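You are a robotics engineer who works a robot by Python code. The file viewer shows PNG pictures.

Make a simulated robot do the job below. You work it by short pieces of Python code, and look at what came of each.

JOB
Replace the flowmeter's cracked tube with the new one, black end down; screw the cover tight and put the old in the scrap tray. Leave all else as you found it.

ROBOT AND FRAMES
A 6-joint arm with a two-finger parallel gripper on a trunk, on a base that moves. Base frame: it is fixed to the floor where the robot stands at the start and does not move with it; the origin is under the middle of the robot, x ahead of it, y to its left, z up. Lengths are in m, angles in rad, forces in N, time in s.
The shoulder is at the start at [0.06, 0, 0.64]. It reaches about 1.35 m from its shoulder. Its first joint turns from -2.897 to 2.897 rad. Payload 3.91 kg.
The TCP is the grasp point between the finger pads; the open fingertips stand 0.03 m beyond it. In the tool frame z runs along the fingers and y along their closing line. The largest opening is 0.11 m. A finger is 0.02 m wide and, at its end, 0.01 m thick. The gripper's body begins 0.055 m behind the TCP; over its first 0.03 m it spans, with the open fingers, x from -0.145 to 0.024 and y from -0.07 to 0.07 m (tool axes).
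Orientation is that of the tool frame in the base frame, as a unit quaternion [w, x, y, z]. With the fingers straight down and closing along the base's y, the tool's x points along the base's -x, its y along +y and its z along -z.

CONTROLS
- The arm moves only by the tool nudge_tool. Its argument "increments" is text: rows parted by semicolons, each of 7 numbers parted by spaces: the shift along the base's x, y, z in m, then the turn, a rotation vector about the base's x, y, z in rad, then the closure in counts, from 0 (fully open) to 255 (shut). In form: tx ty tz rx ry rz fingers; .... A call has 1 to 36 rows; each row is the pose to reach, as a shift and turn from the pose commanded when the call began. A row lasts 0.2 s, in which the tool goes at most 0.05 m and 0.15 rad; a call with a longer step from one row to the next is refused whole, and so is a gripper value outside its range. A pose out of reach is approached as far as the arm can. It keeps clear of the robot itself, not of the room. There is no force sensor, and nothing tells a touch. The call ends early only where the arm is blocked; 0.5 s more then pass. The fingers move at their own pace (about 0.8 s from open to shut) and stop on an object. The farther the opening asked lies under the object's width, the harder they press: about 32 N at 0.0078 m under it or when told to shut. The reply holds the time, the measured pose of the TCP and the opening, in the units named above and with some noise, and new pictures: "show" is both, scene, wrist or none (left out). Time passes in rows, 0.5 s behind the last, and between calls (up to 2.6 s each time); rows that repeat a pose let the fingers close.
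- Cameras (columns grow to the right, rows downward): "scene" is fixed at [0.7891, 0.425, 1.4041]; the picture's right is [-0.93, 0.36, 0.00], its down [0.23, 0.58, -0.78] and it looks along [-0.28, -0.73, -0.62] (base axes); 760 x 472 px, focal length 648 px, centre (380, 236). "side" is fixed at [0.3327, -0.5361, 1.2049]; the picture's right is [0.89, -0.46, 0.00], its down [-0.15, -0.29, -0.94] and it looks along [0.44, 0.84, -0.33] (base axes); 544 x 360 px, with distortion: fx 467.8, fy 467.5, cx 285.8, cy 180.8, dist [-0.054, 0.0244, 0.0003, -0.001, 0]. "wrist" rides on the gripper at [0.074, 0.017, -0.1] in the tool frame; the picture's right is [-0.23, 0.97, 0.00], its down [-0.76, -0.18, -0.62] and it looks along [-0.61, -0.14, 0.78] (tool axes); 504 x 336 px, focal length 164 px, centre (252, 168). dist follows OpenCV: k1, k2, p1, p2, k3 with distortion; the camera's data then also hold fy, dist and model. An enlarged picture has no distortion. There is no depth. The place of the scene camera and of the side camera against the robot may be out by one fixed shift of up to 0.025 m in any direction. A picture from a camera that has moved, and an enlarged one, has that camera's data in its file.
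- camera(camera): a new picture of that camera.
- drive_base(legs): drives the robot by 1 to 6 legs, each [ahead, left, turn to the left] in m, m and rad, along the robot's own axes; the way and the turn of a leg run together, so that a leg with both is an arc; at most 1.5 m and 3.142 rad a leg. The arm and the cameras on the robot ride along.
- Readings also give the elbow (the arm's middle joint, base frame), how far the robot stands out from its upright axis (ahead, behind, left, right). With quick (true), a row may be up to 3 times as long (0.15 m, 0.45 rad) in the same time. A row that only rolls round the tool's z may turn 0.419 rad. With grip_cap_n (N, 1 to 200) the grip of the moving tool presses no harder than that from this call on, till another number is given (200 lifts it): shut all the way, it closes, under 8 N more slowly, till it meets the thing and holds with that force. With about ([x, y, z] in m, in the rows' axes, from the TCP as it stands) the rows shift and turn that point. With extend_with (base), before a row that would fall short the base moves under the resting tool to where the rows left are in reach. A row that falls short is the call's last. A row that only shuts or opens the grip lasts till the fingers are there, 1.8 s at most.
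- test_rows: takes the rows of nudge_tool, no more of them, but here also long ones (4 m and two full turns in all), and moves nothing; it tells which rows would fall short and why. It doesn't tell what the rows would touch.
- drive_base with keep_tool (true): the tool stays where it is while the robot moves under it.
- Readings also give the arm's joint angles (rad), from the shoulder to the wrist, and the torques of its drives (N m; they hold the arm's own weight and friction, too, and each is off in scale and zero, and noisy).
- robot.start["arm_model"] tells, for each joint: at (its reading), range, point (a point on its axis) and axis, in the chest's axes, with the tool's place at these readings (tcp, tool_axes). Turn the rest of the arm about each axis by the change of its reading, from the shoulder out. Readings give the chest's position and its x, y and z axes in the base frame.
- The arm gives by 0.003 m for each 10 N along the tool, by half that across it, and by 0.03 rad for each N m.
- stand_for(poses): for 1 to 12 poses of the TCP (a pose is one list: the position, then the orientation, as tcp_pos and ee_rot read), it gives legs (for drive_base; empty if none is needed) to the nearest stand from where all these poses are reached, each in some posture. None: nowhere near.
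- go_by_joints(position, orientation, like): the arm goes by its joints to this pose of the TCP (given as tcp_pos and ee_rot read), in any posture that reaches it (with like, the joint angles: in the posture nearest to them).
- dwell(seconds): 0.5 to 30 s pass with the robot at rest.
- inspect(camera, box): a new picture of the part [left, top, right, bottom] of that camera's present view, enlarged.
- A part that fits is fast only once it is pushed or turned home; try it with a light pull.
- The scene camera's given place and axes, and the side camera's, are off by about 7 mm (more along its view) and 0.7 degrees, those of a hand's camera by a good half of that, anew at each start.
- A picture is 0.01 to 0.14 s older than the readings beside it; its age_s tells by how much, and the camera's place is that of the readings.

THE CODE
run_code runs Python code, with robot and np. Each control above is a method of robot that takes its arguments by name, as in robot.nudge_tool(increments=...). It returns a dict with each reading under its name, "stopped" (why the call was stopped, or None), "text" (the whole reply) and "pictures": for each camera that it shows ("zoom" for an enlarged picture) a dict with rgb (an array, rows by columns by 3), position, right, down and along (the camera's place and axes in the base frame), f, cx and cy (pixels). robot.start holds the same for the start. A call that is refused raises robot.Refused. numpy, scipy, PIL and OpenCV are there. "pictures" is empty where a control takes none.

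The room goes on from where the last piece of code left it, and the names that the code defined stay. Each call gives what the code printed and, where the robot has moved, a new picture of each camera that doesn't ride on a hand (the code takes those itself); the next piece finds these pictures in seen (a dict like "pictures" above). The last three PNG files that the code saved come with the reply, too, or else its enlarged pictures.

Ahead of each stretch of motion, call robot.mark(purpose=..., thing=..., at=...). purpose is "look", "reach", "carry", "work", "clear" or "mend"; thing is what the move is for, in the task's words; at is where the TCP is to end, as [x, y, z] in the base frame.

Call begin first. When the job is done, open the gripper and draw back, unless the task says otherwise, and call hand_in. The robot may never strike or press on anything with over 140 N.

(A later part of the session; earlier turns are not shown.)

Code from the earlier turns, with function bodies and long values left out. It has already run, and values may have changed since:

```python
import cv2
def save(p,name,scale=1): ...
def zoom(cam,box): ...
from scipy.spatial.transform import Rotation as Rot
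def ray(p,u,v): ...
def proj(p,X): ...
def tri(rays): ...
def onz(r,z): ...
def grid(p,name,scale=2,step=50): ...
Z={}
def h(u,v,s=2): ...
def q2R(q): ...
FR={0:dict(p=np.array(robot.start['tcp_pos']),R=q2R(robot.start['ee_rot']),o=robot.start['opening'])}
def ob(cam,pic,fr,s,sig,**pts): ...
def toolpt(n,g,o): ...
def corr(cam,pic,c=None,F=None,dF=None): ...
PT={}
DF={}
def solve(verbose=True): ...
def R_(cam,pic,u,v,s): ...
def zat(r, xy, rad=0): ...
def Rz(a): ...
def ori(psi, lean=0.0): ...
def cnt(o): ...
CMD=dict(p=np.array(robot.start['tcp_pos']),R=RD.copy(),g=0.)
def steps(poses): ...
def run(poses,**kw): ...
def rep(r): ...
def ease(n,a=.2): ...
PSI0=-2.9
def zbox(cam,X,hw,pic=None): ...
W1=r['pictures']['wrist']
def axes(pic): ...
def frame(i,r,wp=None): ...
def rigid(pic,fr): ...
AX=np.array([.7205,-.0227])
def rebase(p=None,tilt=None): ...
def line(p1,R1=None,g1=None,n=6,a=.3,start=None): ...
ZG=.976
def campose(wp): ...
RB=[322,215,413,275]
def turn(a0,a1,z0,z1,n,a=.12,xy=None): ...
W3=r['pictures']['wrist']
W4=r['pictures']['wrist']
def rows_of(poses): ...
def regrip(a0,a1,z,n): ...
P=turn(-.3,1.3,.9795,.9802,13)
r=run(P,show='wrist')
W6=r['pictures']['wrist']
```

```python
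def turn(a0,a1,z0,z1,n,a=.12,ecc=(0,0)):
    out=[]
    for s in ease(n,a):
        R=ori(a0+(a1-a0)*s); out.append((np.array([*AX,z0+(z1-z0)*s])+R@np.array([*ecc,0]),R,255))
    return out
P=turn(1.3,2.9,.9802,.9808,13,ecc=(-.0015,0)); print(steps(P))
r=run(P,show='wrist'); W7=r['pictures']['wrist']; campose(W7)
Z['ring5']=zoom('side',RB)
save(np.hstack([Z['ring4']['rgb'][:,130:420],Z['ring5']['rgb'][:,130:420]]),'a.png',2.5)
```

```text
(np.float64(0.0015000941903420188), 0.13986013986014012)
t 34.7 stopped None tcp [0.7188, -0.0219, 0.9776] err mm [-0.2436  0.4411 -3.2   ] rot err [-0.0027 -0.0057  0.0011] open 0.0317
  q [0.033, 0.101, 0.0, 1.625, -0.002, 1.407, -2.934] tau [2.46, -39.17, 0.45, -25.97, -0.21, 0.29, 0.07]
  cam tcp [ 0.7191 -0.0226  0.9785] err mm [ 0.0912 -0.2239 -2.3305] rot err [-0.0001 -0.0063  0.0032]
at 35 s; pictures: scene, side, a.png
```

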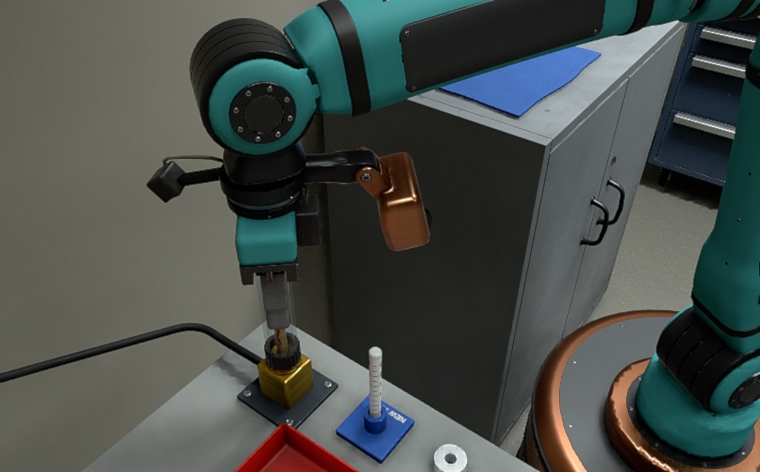

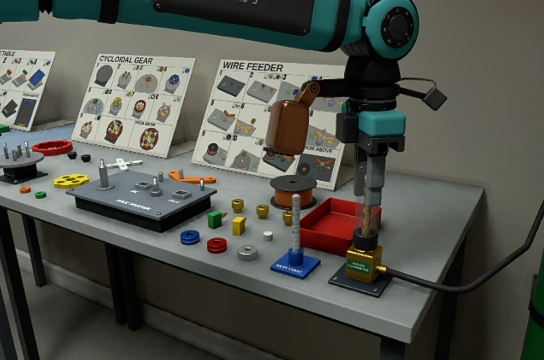

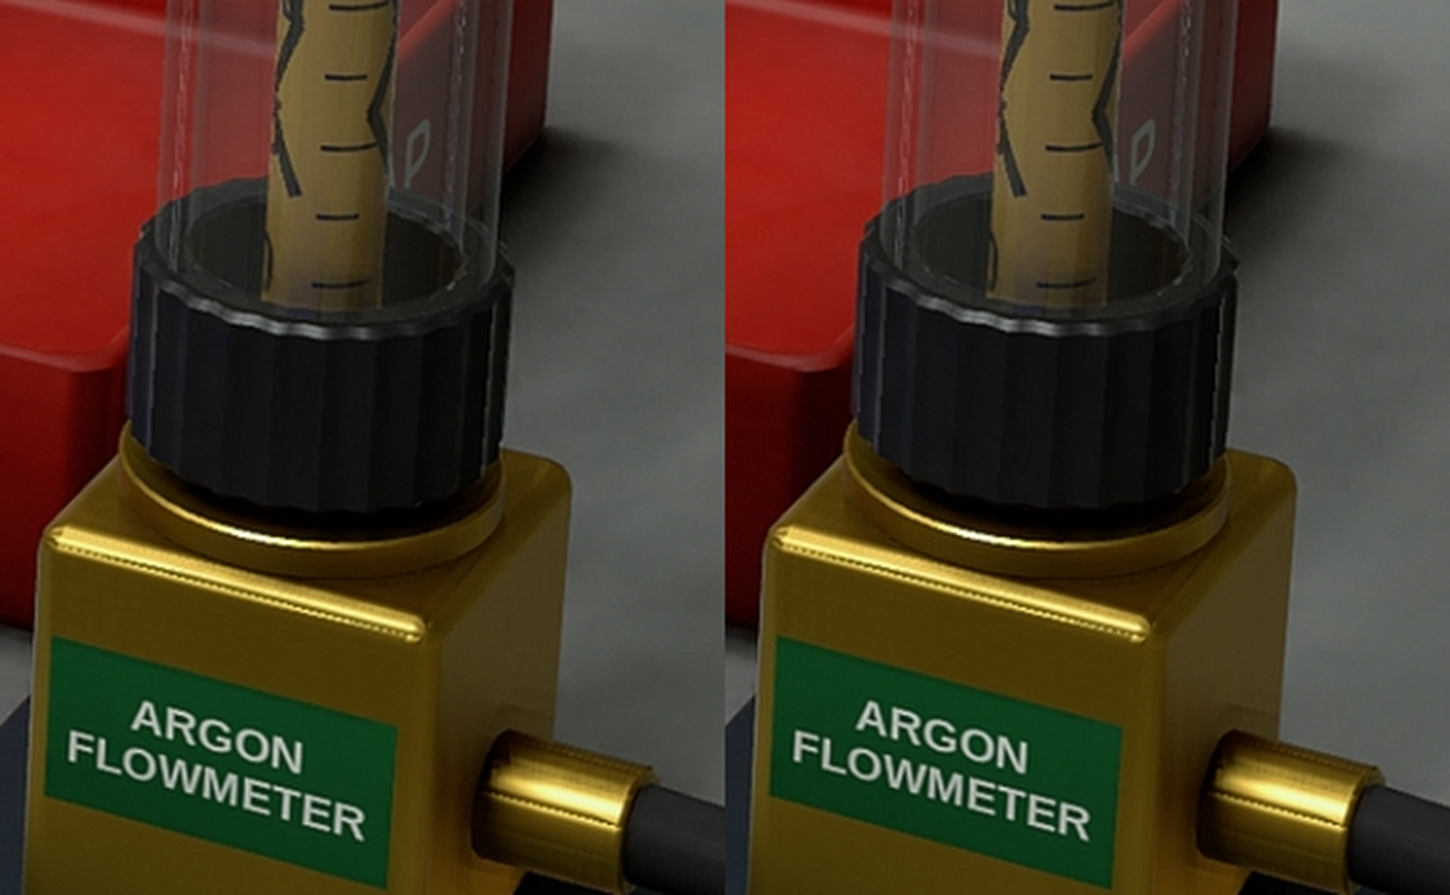

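```python
from scipy.ndimage import map_coordinates
def ringrise(pic):
    a=pic['rgb'].astype(float); out=[]
    # the ring's far upper-left rim against the red tray, and the far right rim against the table
    for cols,ch,(v0,v1) in [(range(200,232),0,(60,100)),(range(280,286),0,(60,100))]:
        e=[]
        for u in cols:
            c=cv2.GaussianBlur(a[:,:,ch],(0,0),.8)[v0:v1,u]; g=-np.gradient(c); i=int(np.argmax(g[2:-2]))+2
            wv=np.clip(g[i-2:i+3],0,None); e.append(v0+(wv*np.arange(i-2,i+3)).sum()/wv.sum())
        out.append(np.mean(e))
    return np.array(out)
for k,ang in zip(range(6),[0,2.9,5.75,8.35,9.95,11.55]):
    print(k,ang,ringrise(Z['ring%d'%k]), (ringrise(Z['ring0'])-ringrise(Z['ring%d'%k]))/3.55)
save(np.vstack([np.hstack([Z['ring%d'%k]['rgb'][55:235,170:350] for k in ks]) for ks in([0,1,2],[3,4,5])]),'a.png',2.8)
```

```text
0 0 [82.3168 88.9511] [0. 0.]
1 2.9 [79.8301 88.1881] [0.7005 0.2149]
2 5.75 [77.4748 85.7585] [1.3639 0.8993]
3 8.35 [75.1992 84.267 ] [2.005  1.3195]
4 9.95 [73.8688 82.5792] [2.3797 1.7949]
5 11.55 [72.5156 82.3057] [2.7609 1.872 ]
at 35 s; pictures: a.png
```

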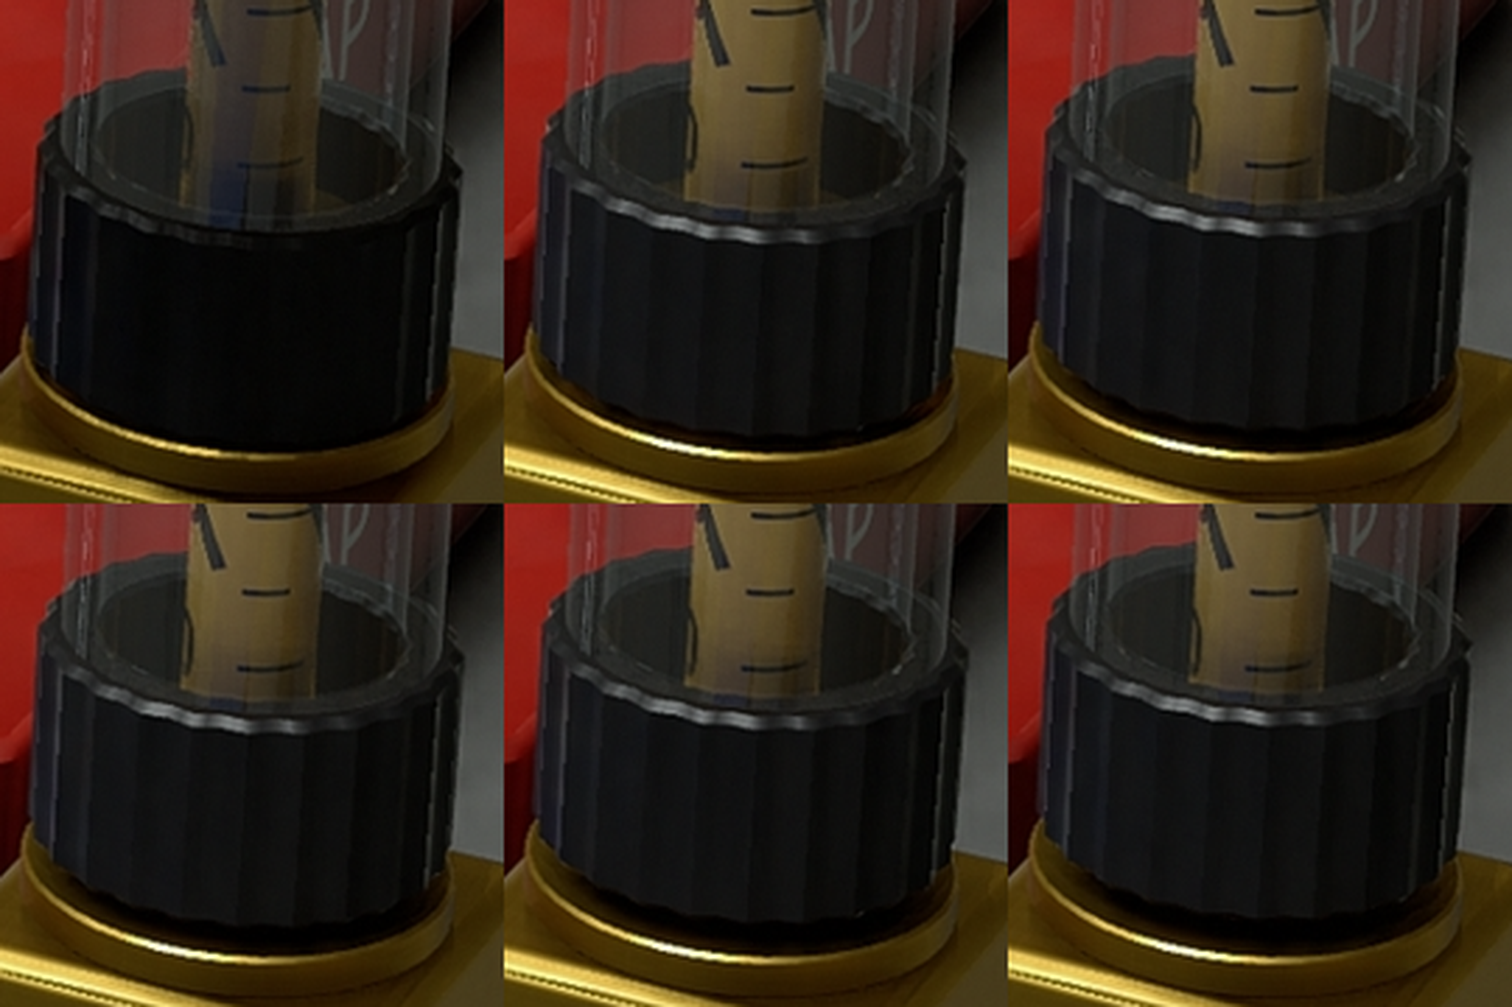

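```python
P=regrip(2.9,-1.7,.9785,14); P[0]=(CMD['p']*[1,1,0]+[0,0,.9785],CMD['R'],255); P[1]=(P[0][0],P[0][1],P[1][2]); print(steps(P))
P=P[:2]+[(p+[.0005,0,0],R,g) for p,R,g in P[2:]]
try:
    r=run(P,show='wrist')
except robot.Refused as e:
    print('refused',e); r=run(P,show='wrist',quick=True)
campose(r['pictures']['wrist'])
if r['stopped'] is None and abs(r['opening']-.0318)<.002:
    P=turn(-1.7,-.3,.9795,.9812,12); print(steps(P))
    r=run(P,show='wrist'); W8=r['pictures']['wrist']; campose(W8)
    Z['ring6']=zoom('side',RB); print((ringrise(Z['ring0'])-ringrise(Z['ring6']))/3.55)
    save(np.hstack([Z['ring5']['rgb'][:,130:420],Z['ring6']['rgb'][:,130:420]]),'a.png',2.5)
```

```text
(np.float64(0.0022999999999999687), 0.38655462184874073)
t 39.9 stopped None tcp [0.7209, -0.022, 0.9788] err mm [-0.1  0.7  0.3] rot err [ 0.0026 -0.003  -0.0024] open 0.0318
  q [0.033, 0.106, 0.0, 1.616, 0.002, 1.412, 1.67] tau [1.82, -30.91, 0.56, -19.07, -0.17, 0.04, 0.01]
  cam tcp [ 0.7204 -0.023   0.9799] err mm [-0.5574 -0.3079  1.365 ] rot err [ 0.001  -0.0025 -0.0034]
(np.float64(0.0011682977214983543), 0.13257575757575799)
t 42.7 stopped None tcp [0.7205, -0.0223, 0.9791] err mm [ 0.   0.4 -2.1] rot err [0.0023 0.0017 0.0029] open 0.0318
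  q [0.037, 0.106, 0.0, 1.616, 0.005, 1.417, 0.262] tau [2.75, -34.31, 0.27, -21.95, -0.3, 0.14, 0.01]
  cam tcp [ 0.7211 -0.0224  0.98  ] err mm [ 0.6439  0.2769 -1.1575] rot err [0.0025 0.0009 0.0042]
[3.1209 3.099 ]
at 43 s; pictures: scene, side, a.png
```

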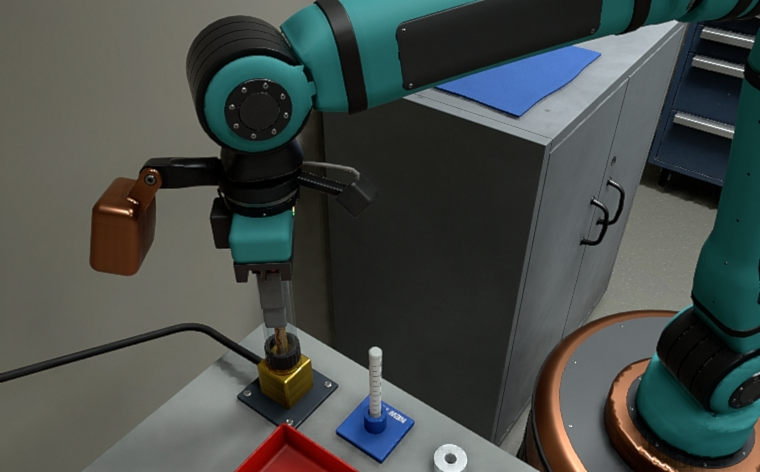

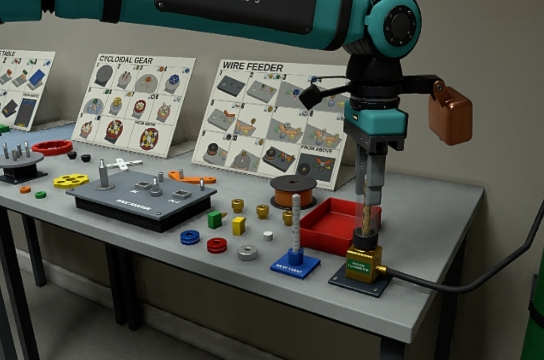

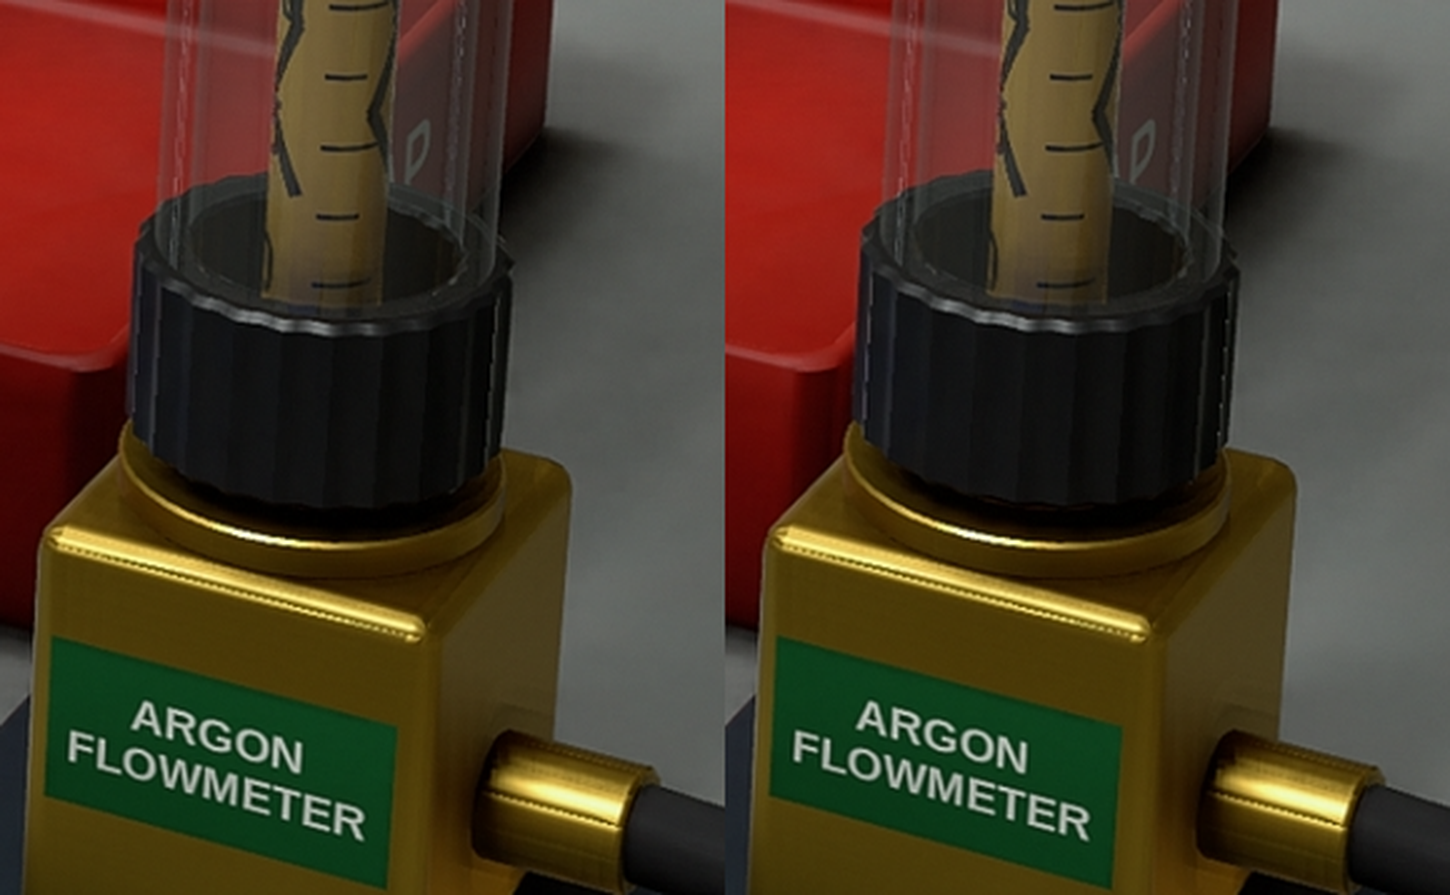

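```python
P=turn(-.3,1.4,.9817,.9826,14); print(steps(P))
r=run(P,show='wrist'); W9=r['pictures']['wrist']; campose(W9)
Z['ring7']=zoom('side',RB); print((ringrise(Z['ring0'])-ringrise(Z['ring7']))/3.55, 14.65*.239)
save(np.hstack([Z['ring6']['rgb'][:,130:420],Z['ring7']['rgb'][:,130:420]]),'a.png',2.5)
```

```text
(np.float64(0.000521741651205998), 0.1379870129870132)
t 45.9 stopped None tcp [0.7205, -0.0224, 0.9802] err mm [ 0.   0.3 -2.4] rot err [-0.0026  0.0031 -0.0034] open 0.0318
  q [0.033, 0.106, 0.0, 1.614, -0.002, 1.421, -1.431] tau [-0.29, -37.76, 0.29, -26.17, 0.7, 0.1, -0.02]
  cam tcp [ 0.7202 -0.0234  0.9801] err mm [-0.346  -0.7291 -2.5282] rot err [-0.0013  0.0013 -0.0013]
[3.5177 0.9334] 3.50135
at 46 s; pictures: scene, side, a.png
```

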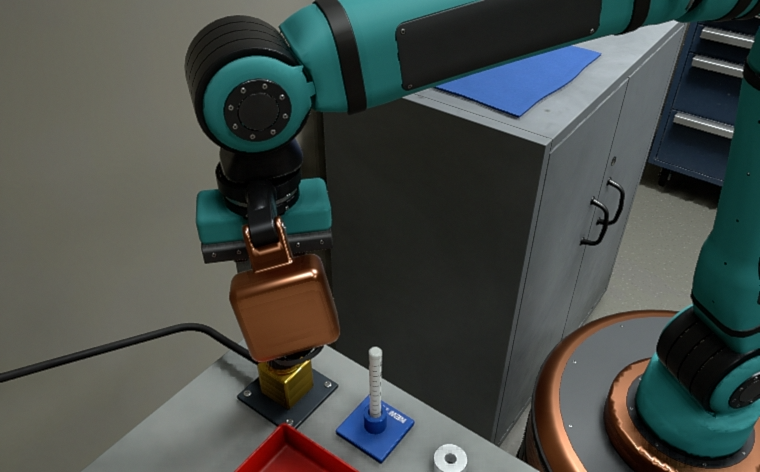

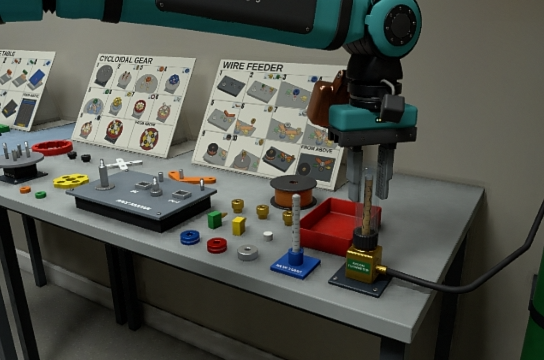

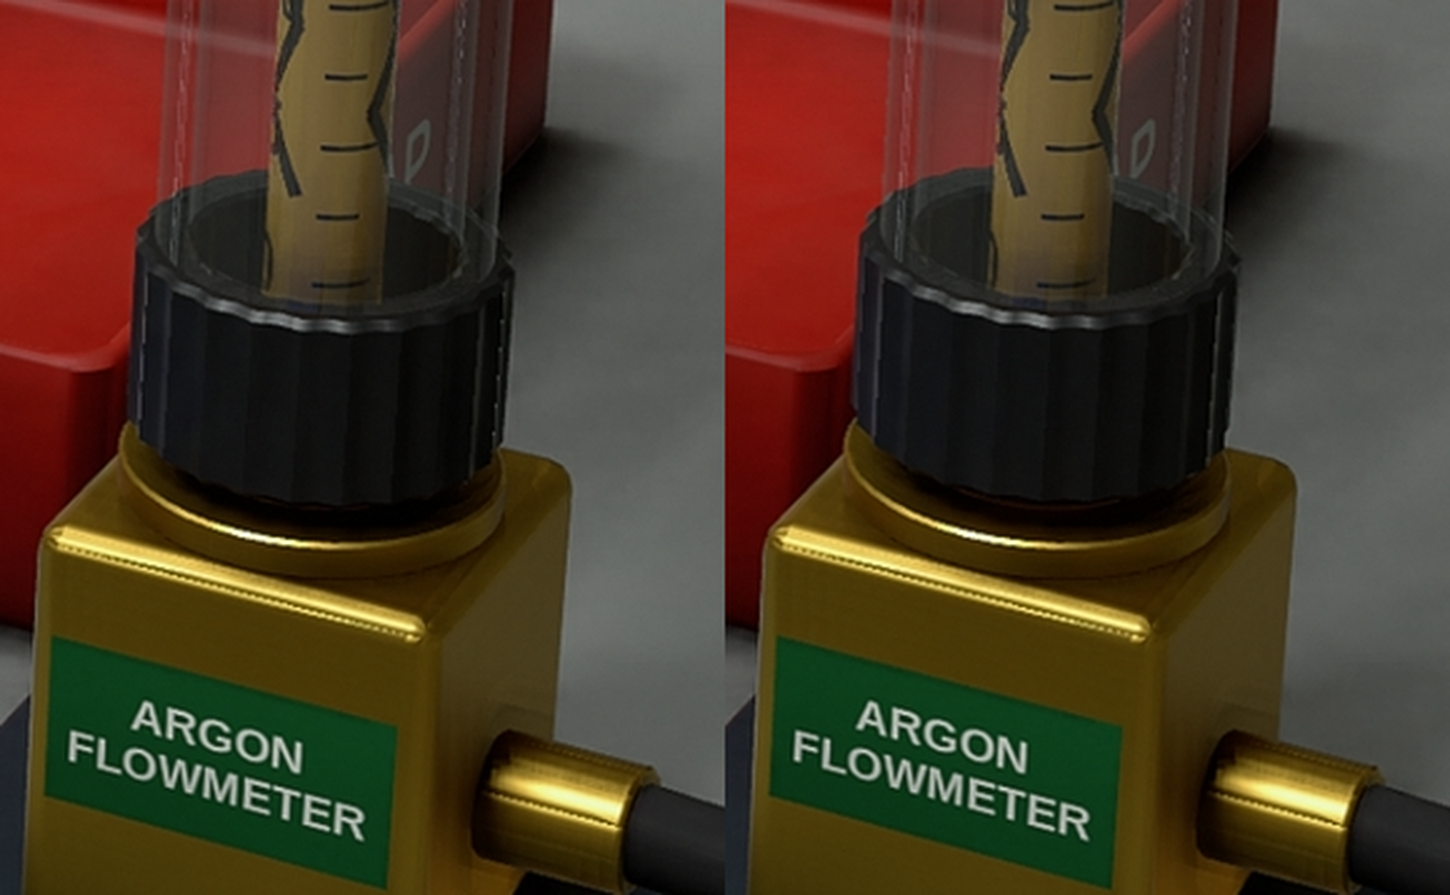

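```python
P=turn(1.4,2.9,.9826,.983,12); print(steps(P))
r=run(P,show='wrist'); W10=r['pictures']['wrist']; campose(W10)
Z['ring8']=zoom('side',RB); print((ringrise(Z['ring0'])-ringrise(Z['ring8']))/3.55, 16.15*.239)
save(np.hstack([Z['ring7']['rgb'][:,130:420],Z['ring8']['rgb'][:,130:420]]),'a.png',2.5)
```

```text
(np.float64(3.787878787886445e-05), 0.14204545454545509)
t 48.6 stopped None tcp [0.7209, -0.0222, 0.9806] err mm [ 0.4  0.5 -2.4] rot err [-0.0022 -0.0017  0.0011] open 0.0318
  q [0.033, 0.105, 0.0, 1.614, -0.003, 1.417, -2.934] tau [-0.3, -37.51, 0.23, -23.2, 0.49, 0.9, 0.09]
  cam tcp [ 0.7204 -0.022   0.9812] err mm [-0.0951  0.6736 -1.8286] rot err [-0.0013 -0.0013  0.0039]
[3.9124 0.3726] 3.8598499999999993
at 49 s; pictures: scene, side, a.png
```

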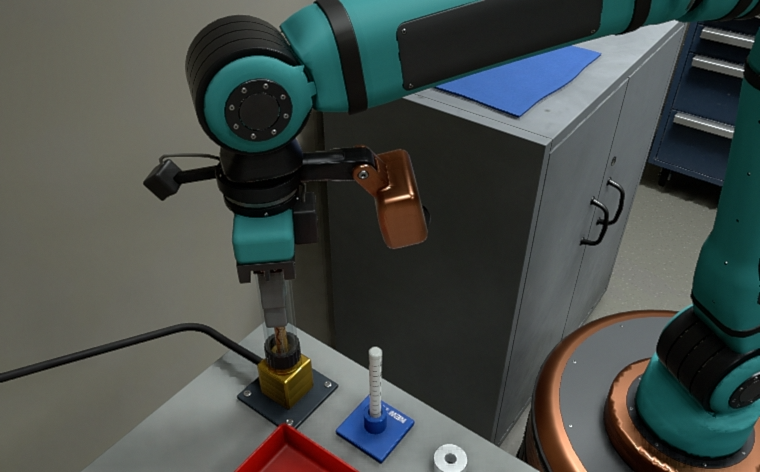

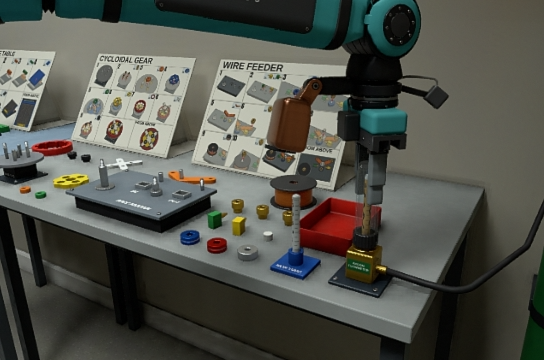

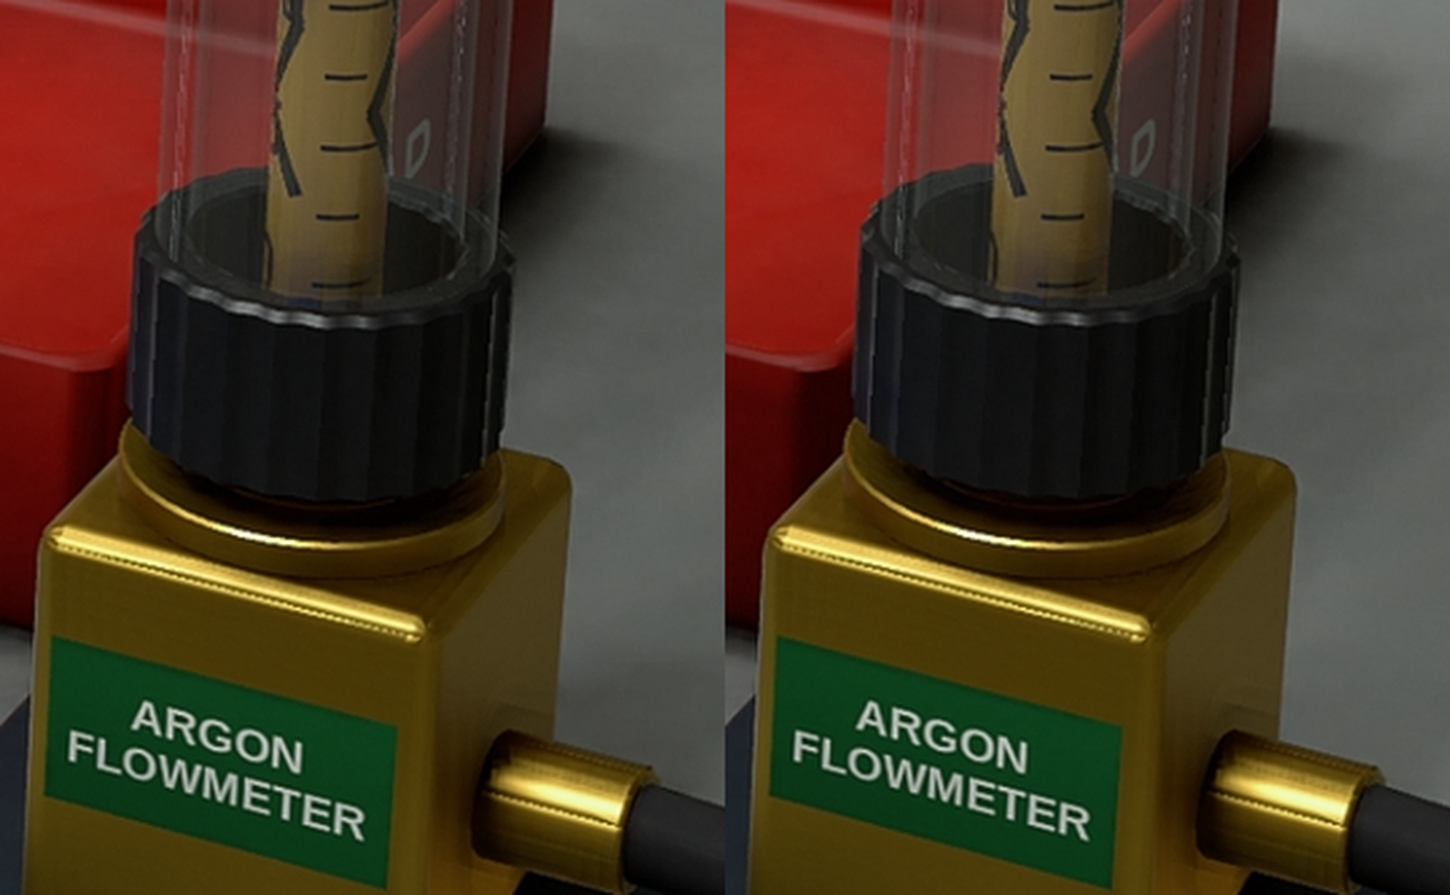

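```python
P=regrip(2.9,PSI0,.9805,17); P=P[:2]+[(p+[.0007,0,0],R,g) for p,R,g in P[2:]]; print(steps(P))
r=run(P,show='wrist'); campose(r['pictures']['wrist'])
if r['stopped'] is None and abs(r['opening']-.0318)<.002:
    P=turn(PSI0,.1,.9825,.984,23); print(steps(P))
    r=run(P,show='wrist'); W11=r['pictures']['wrist']; campose(W11)
    Z['ring9']=zoom('side',RB); print((ringrise(Z['ring0'])-ringrise(Z['ring9']))/3.55,19.15*.241)
    save(np.hstack([Z['ring8']['rgb'][:,130:420],Z['ring9']['rgb'][:,130:420]]),'a.png',2.5)
```

```text
(np.float64(0.0024999999999999467), 0.4013840830449836)
t 53.7 stopped None tcp [0.7209, -0.022, 0.9802] err mm [-0.3  0.7 -0.3] rot err [-0.004  -0.0005 -0.0031] open 0.0317
  q [0.033, 0.106, 0.0, 1.614, -0.003, 1.415, 2.871] tau [0.03, -31.26, 0.43, -21.02, 0.32, 0.1, -0.04]
  cam tcp [ 0.7207 -0.0226  0.9807] err mm [-0.4967  0.0578  0.1831] rot err [-0.0028 -0.0003  0.0002]
(np.float64(0.002131638721456328), 0.1482213438735186)
t 58.7 stopped None tcp [0.7204, -0.0233, 0.9837] err mm [-0.1 -0.6 -0.3] rot err [0.006  0.0003 0.002 ] open 0.0317
  q [0.037, 0.106, 0.0, 1.607, 0.005, 1.426, -0.14] tau [1.66, -32.05, 0.31, -21.68, -0.01, -0.11, 0.06]
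  cam tcp [ 0.7193 -0.0238  0.9866] err mm [-1.2247 -1.0932  2.5996] rot err [0.0038 0.0009 0.0037]
[1.0699 1.7964] 4.61515
at 59 s; pictures: scene, side, a.png
```

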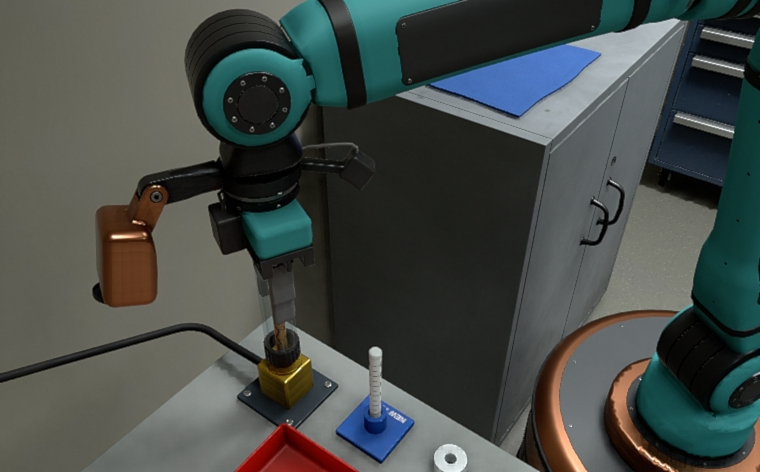

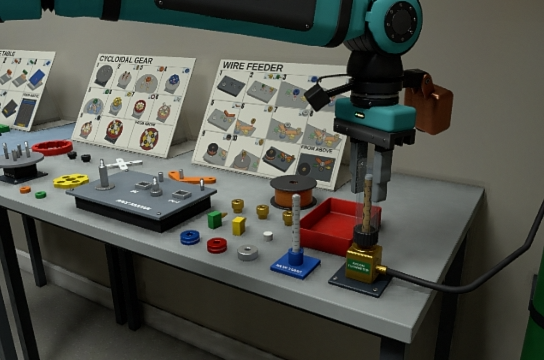

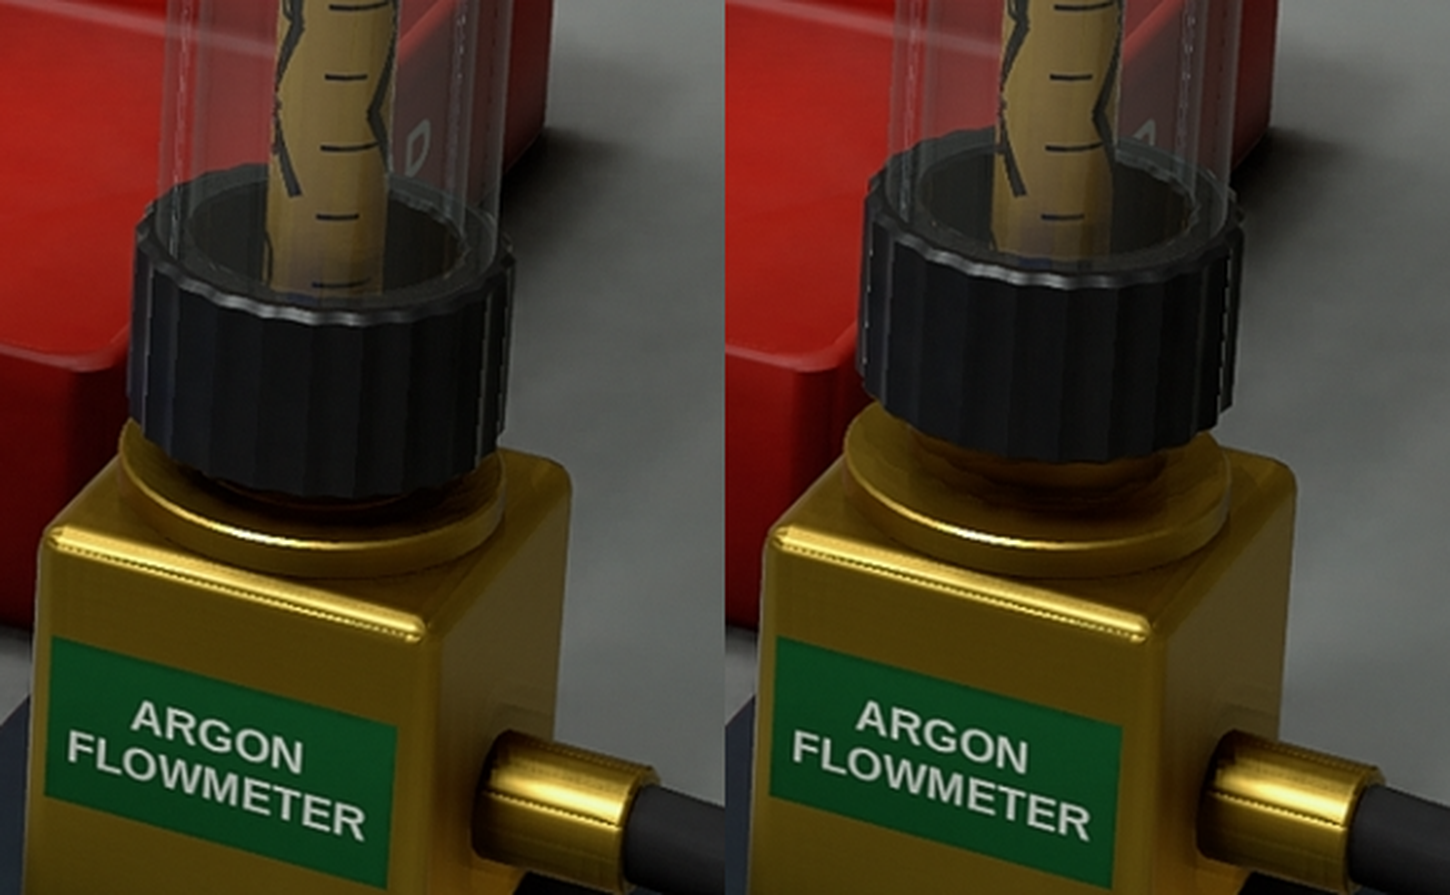

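```python
def obw(pic,fr,s,sig,**pts): ob('wrist',rigid(pic,fr),fr,s,sig,**pts)
obw(Z['f2w'],2,2.5,2,D=(664,74),C=(426,239),B=(793,329),wash=(121,721))
obw(Z['f3w'],3,2.5,2,A=(616,65),B=(426,283),C=(803,283))
obw(Z['f4w'],4,2.5,2,D=(554,77),B=(801,225),C=(440,339),cap=(214,781))
obw(Z['f2w'],2,2.5,3,old=(630,704),t_tip_pm=(493,506),t_tip_pp=(733,455))
obw(Z['f3w'],3,2.5,3,old=(629,700)); obw(Z['f4w'],4,2.5,3,old=(630,699))
ob('scene',Z['f2s'],2,2,2,t_ra_pp=(486,62),t_rb_pp=(535,120),t_rb_pm=(662,271),t_ra_pm=(720,341))
ob('side',Z['f2d'],2,2.5,2,t_rb_mp=(715,172),t_ra_mp=(788,188))
solve()
AXn=PT['sock'][:2]
print('ring bottom',zat(R_('side',Z['si_m2'],730,291,2.5),AXn,.0185))
print('blue corner', tri([R_('scene',Z['s2'],915,428,2),R_('side',Z['d1'],572,672,2.5)]))
print('plate corner', tri([R_('scene',Z['s1'],1320,442,2),R_('side',Z['si_m2'],324,652,2.5)]))
def RW(pic,fr,u,v,s): return ray(corr('wrist',rigid(pic,fr),None,FR[fr],DF[fr]),(u+.5)/s,(v+.5)/s)
print('table corner',tri([RW(Z['w2'],0,48,545,2.5),RW(Z['f1w'],1,1179,488,2.5),RW(Z['f3w'],3,106,331,2.5),RW(Z['f4w'],4,1168,22,2.5)]))
print('washer foot',zat(R_('side',Z['d1'],238,541,2.5),PT['wash'][:2],.0155),zat(R_('side',Z['d1'],82,380,2.5),PT['wash'][:2]))
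print('cap foot',zat(R_('side',Z['d1'],539,244,2.5),PT['cap'][:2],.0078),zat(R_('side',Z['d1'],469,150,2.5),PT['cap'][:2]))
print('tray',tri([RW(Z['f3w'],3,915,345,2.5),RW(Z['f4w'],4,337,388,2.5),R_('side',Z['si_m'],485,790,2.5)]),tri([RW(Z['f1w2'],1,368,245,2.5),RW(Z['f4w'],4,215,715,2.5),RW(Z['w5'],0,540,98,2.5)]))
print(tri([R_('side',Z['si_m'],788,468,2.5),RW(Z['w5'],0,470,565,2.5),RW(Z['f3w'],3,1245,720,2.5)]),tri([R_('side',Z['si_m'],280,372,2.5),RW(W1,1,197,43,2.5)]))
print('tray floor corner',tri([R_('side',Z['si_m'],288,515,2.5),RW(W1,1,240,52,2.5)]))
```

```text
cost 28.527976291346683 n 95
{'scene': array([ 0.0027,  0.0115, -0.0045, -0.0026,  0.0058,  0.0018]), 'side': array([ 0.0001,  0.0183, -0.0118, -0.0012,  0.0014,  0.0049]), 'wrist': array([-0.0029,  0.0023, -0.0047,  0.0072,  0.0059, -0.0002])}
{'fw': 0.0096, 'tz': 0.0302, 'ty': 0.0011, 'rx': 0.0234, 'ra': 0.0461, 'rb': 0.0253, 'rz': -0.0641, 'sx': 0.0055, 'sy': 0.0166, 'sz': -0.0486}
{0: array([-0.    , -0.0003, -0.    ,  0.0003, -0.0022, -0.0004]), 1: array([ 0.    ,  0.0003, -0.0001,  0.0001,  0.0001,  0.0002]), 2: array([ 0.    ,  0.0006, -0.0003, -0.0015,  0.0005, -0.0007]), 3: array([-0.    , -0.0002,  0.0002,  0.0003,  0.0007, -0.0001]), 4: array([-0.    , -0.0003,  0.0003,  0.    , -0.0002,  0.0004])}
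A [ 0.678  -0.0128  0.8277] +- [0.321  0.3453 0.979 ]
B [ 0.711  -0.0653  0.8277] +- [0.3299 0.3524 0.9815]
C [0.7305 0.0203 0.8277] +- [0.3456 0.369  0.9862]
D [ 0.7636 -0.0322  0.8277] +- [0.3786 0.3589 0.9962]
Nbl [0.6153 0.0606 0.8277] +- [0.4287 0.4891 1.0033]
cap [0.6506 0.1641 0.8315] +- [0.4955 0.7582 1.0964]
cov [ 0.7209 -0.0224  0.9946] +- [0.4264 0.5215 0.9616]
hold [0.6477 0.0559 0.849 ] +- [0.3777 0.4425 0.955 ]
new [0.6475 0.0556 0.941 ] +- [0.4317 0.5575 0.8711]
old [ 0.7206 -0.0226  0.9849] +- [0.3033 0.3011 0.7996]
sock [ 0.7208 -0.0226  0.8875] +- [0.3407 0.3515 1.0449]
wash [0.5939 0.1225 0.8335] +- [0.491  0.5897 0.9986]
ring bottom (0.8759, 0.0004)
blue corner (array([0.6072, 0.0648, 0.8199]), [3.964044834975557e-05, 3.96404483497939e-05])
plate corner (array([ 0.6666, -0.0106,  0.8198]), [1.357959989424323e-06, 1.3579599896166946e-06])
table corner (array([ 0.7068, -0.1482,  0.819 ]), [0.000505505684230059, 0.0007645981893888027, 0.0006700501143004639, 0.0005917448294756575])
washer foot (0.819, -0.0004) (0.8315, -0.017)
cap foot (0.8194, -0.0001) (0.8282, -0.0083)
tray (array([0.7392, 0.0388, 0.8543]), [0.0008172011240527011, 0.0006122331151924133, 0.0002927834972236883]) (array([0.6813, 0.1277, 0.8533]), [0.0008867682421719736, 0.0006546635340952138, 0.0014866033894561917])
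(array([0.8666, 0.1231, 0.8549]), [0.0007468121964553992, 0.00041660697141389916, 0.0008710091236039945]) (array([0.8112, 0.2116, 0.8534]), [0.001352672528732699, 0.0013526725287328419])
tray floor corner (array([0.8107, 0.2094, 0.8243]), [0.0006735244921071109, 0.0006735244921073578])
at 59 s; pictures: none, as the robot has not moved
```

```python
AX=np.array([.7207,-.0226])
def rounded(pts,rad):
    pts=[np.array(p,float) for p in pts]; out=[pts[0]]
    for i in range(1,len(pts)-1):
        a,b,c=pts[i-1],pts[i],pts[i+1]; ri=rad[i-1] if np.ndim(rad) else (rad,rad)
        p=b+(a-b)/np.linalg.norm(a-b)*ri[0]; q=b+(c-b)/np.linalg.norm(c-b)*ri[1]
        out+=[(1-t)**2*p+2*t*(1-t)*b+t*t*q for t in np.linspace(0,1,25)]
    out.append(pts[-1]); out=np.array(out)
    L=np.r_[0,np.cumsum(np.linalg.norm(np.diff(out,axis=0),axis=1))]
    return (lambda s:np.array([np.interp(s*L[-1],L,out[:,k]) for k in range(3)])),L[-1]
def ss(s,a,b):
    t=np.clip((s-a)/(b-a),0,1); return t*t*(3-2*t)
def ease2(n,a,b):
    t=(np.arange(n*20)+.5)/(n*20); v=np.minimum(1,np.minimum(t/a,(1-t)/b)); c=np.cumsum(v); return c[19::20]/c[-1]
CV=np.array([.836,.021]); PS=.57
f,L=rounded([CMD['p'],[*AX,1.118],[*CV,1.118],[*CV,.9190]],[(.02,.03),(.07,.08)])
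P=[(f(s),ori(.1+(PS-.1)*ss(s,.3,.8)),255) for s in ease2(28,.25,.45)]
print(L,steps(P)); print(np.array([p for p,_,_ in P]))
robot.mark(purpose='carry',thing='cover',at=[float(CV[0]),float(CV[1]),.919])
r=run(P,show='wrist'); W12=r['pictures']['wrist']; campose(W12)
Z['cv_d']=zbox('side',[*CV,.84],46); save(Z['cv_d'],'a.png',2)
Z['sock_s']=zbox('scene',[*AX,.89],64); save(Z['sock_s'],'b.png',1.6)
Z['sock_d']=zoom('side',RB); save(Z['sock_d'],'c.png',2)
```

```text
0.41900585290127973 (np.float64(0.02302229960996031), 0.07716030473571815)
[[ 0.7205 -0.0227  0.9856]
 [ 0.7205 -0.0227  0.9906]
 [ 0.7205 -0.0227  0.9988]
 [ 0.7205 -0.0227  1.0103]
 [ 0.7206 -0.0227  1.0251]
 [ 0.7206 -0.0227  1.0432]
 [ 0.7206 -0.0226  1.0646]
 [ 0.7207 -0.0226  1.0876]
 [ 0.7243 -0.0212  1.1097]
 [ 0.7438 -0.0139  1.1178]
 [ 0.7654 -0.0057  1.118 ]
 [ 0.7868  0.0024  1.1166]
 [ 0.8071  0.0101  1.109 ]
 [ 0.8228  0.016   1.0936]
 [ 0.8319  0.0195  1.0729]
 [ 0.8356  0.0208  1.0505]
 [ 0.836   0.021   1.0295]
 [ 0.836   0.021   1.0104]
 [ 0.836   0.021   0.993 ]
 [ 0.836   0.021   0.9775]
 [ 0.836   0.021   0.9638]
 [ 0.836   0.021   0.9519]
 [ 0.836   0.021   0.9418]
 [ 0.836   0.021   0.9336]
 [ 0.836   0.021   0.9272]
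 [ 0.836   0.021   0.9227]
 [ 0.836   0.021   0.9199]
 [ 0.836   0.021   0.919 ]]
t 64.4 stopped None tcp [0.8354, 0.0211, 0.9202] err mm [-0.6  0.1  1.2] rot err [-0.0022  0.0077 -0.0043] open 0.0317
  q [-0.028, 0.314, 0.0, 1.45, -0.003, 1.379, -0.536] tau [0.28, -43.71, 0.21, -20.01, 0.31, -0.23, 0.07]
  cam tcp [0.8359 0.023  0.9201] err mm [-0.0961  1.9642  1.105 ] rot err [-0.0042  0.0055 -0.0019]
at 64 s; pictures: scene, side, a.png, b.png, c.png
```

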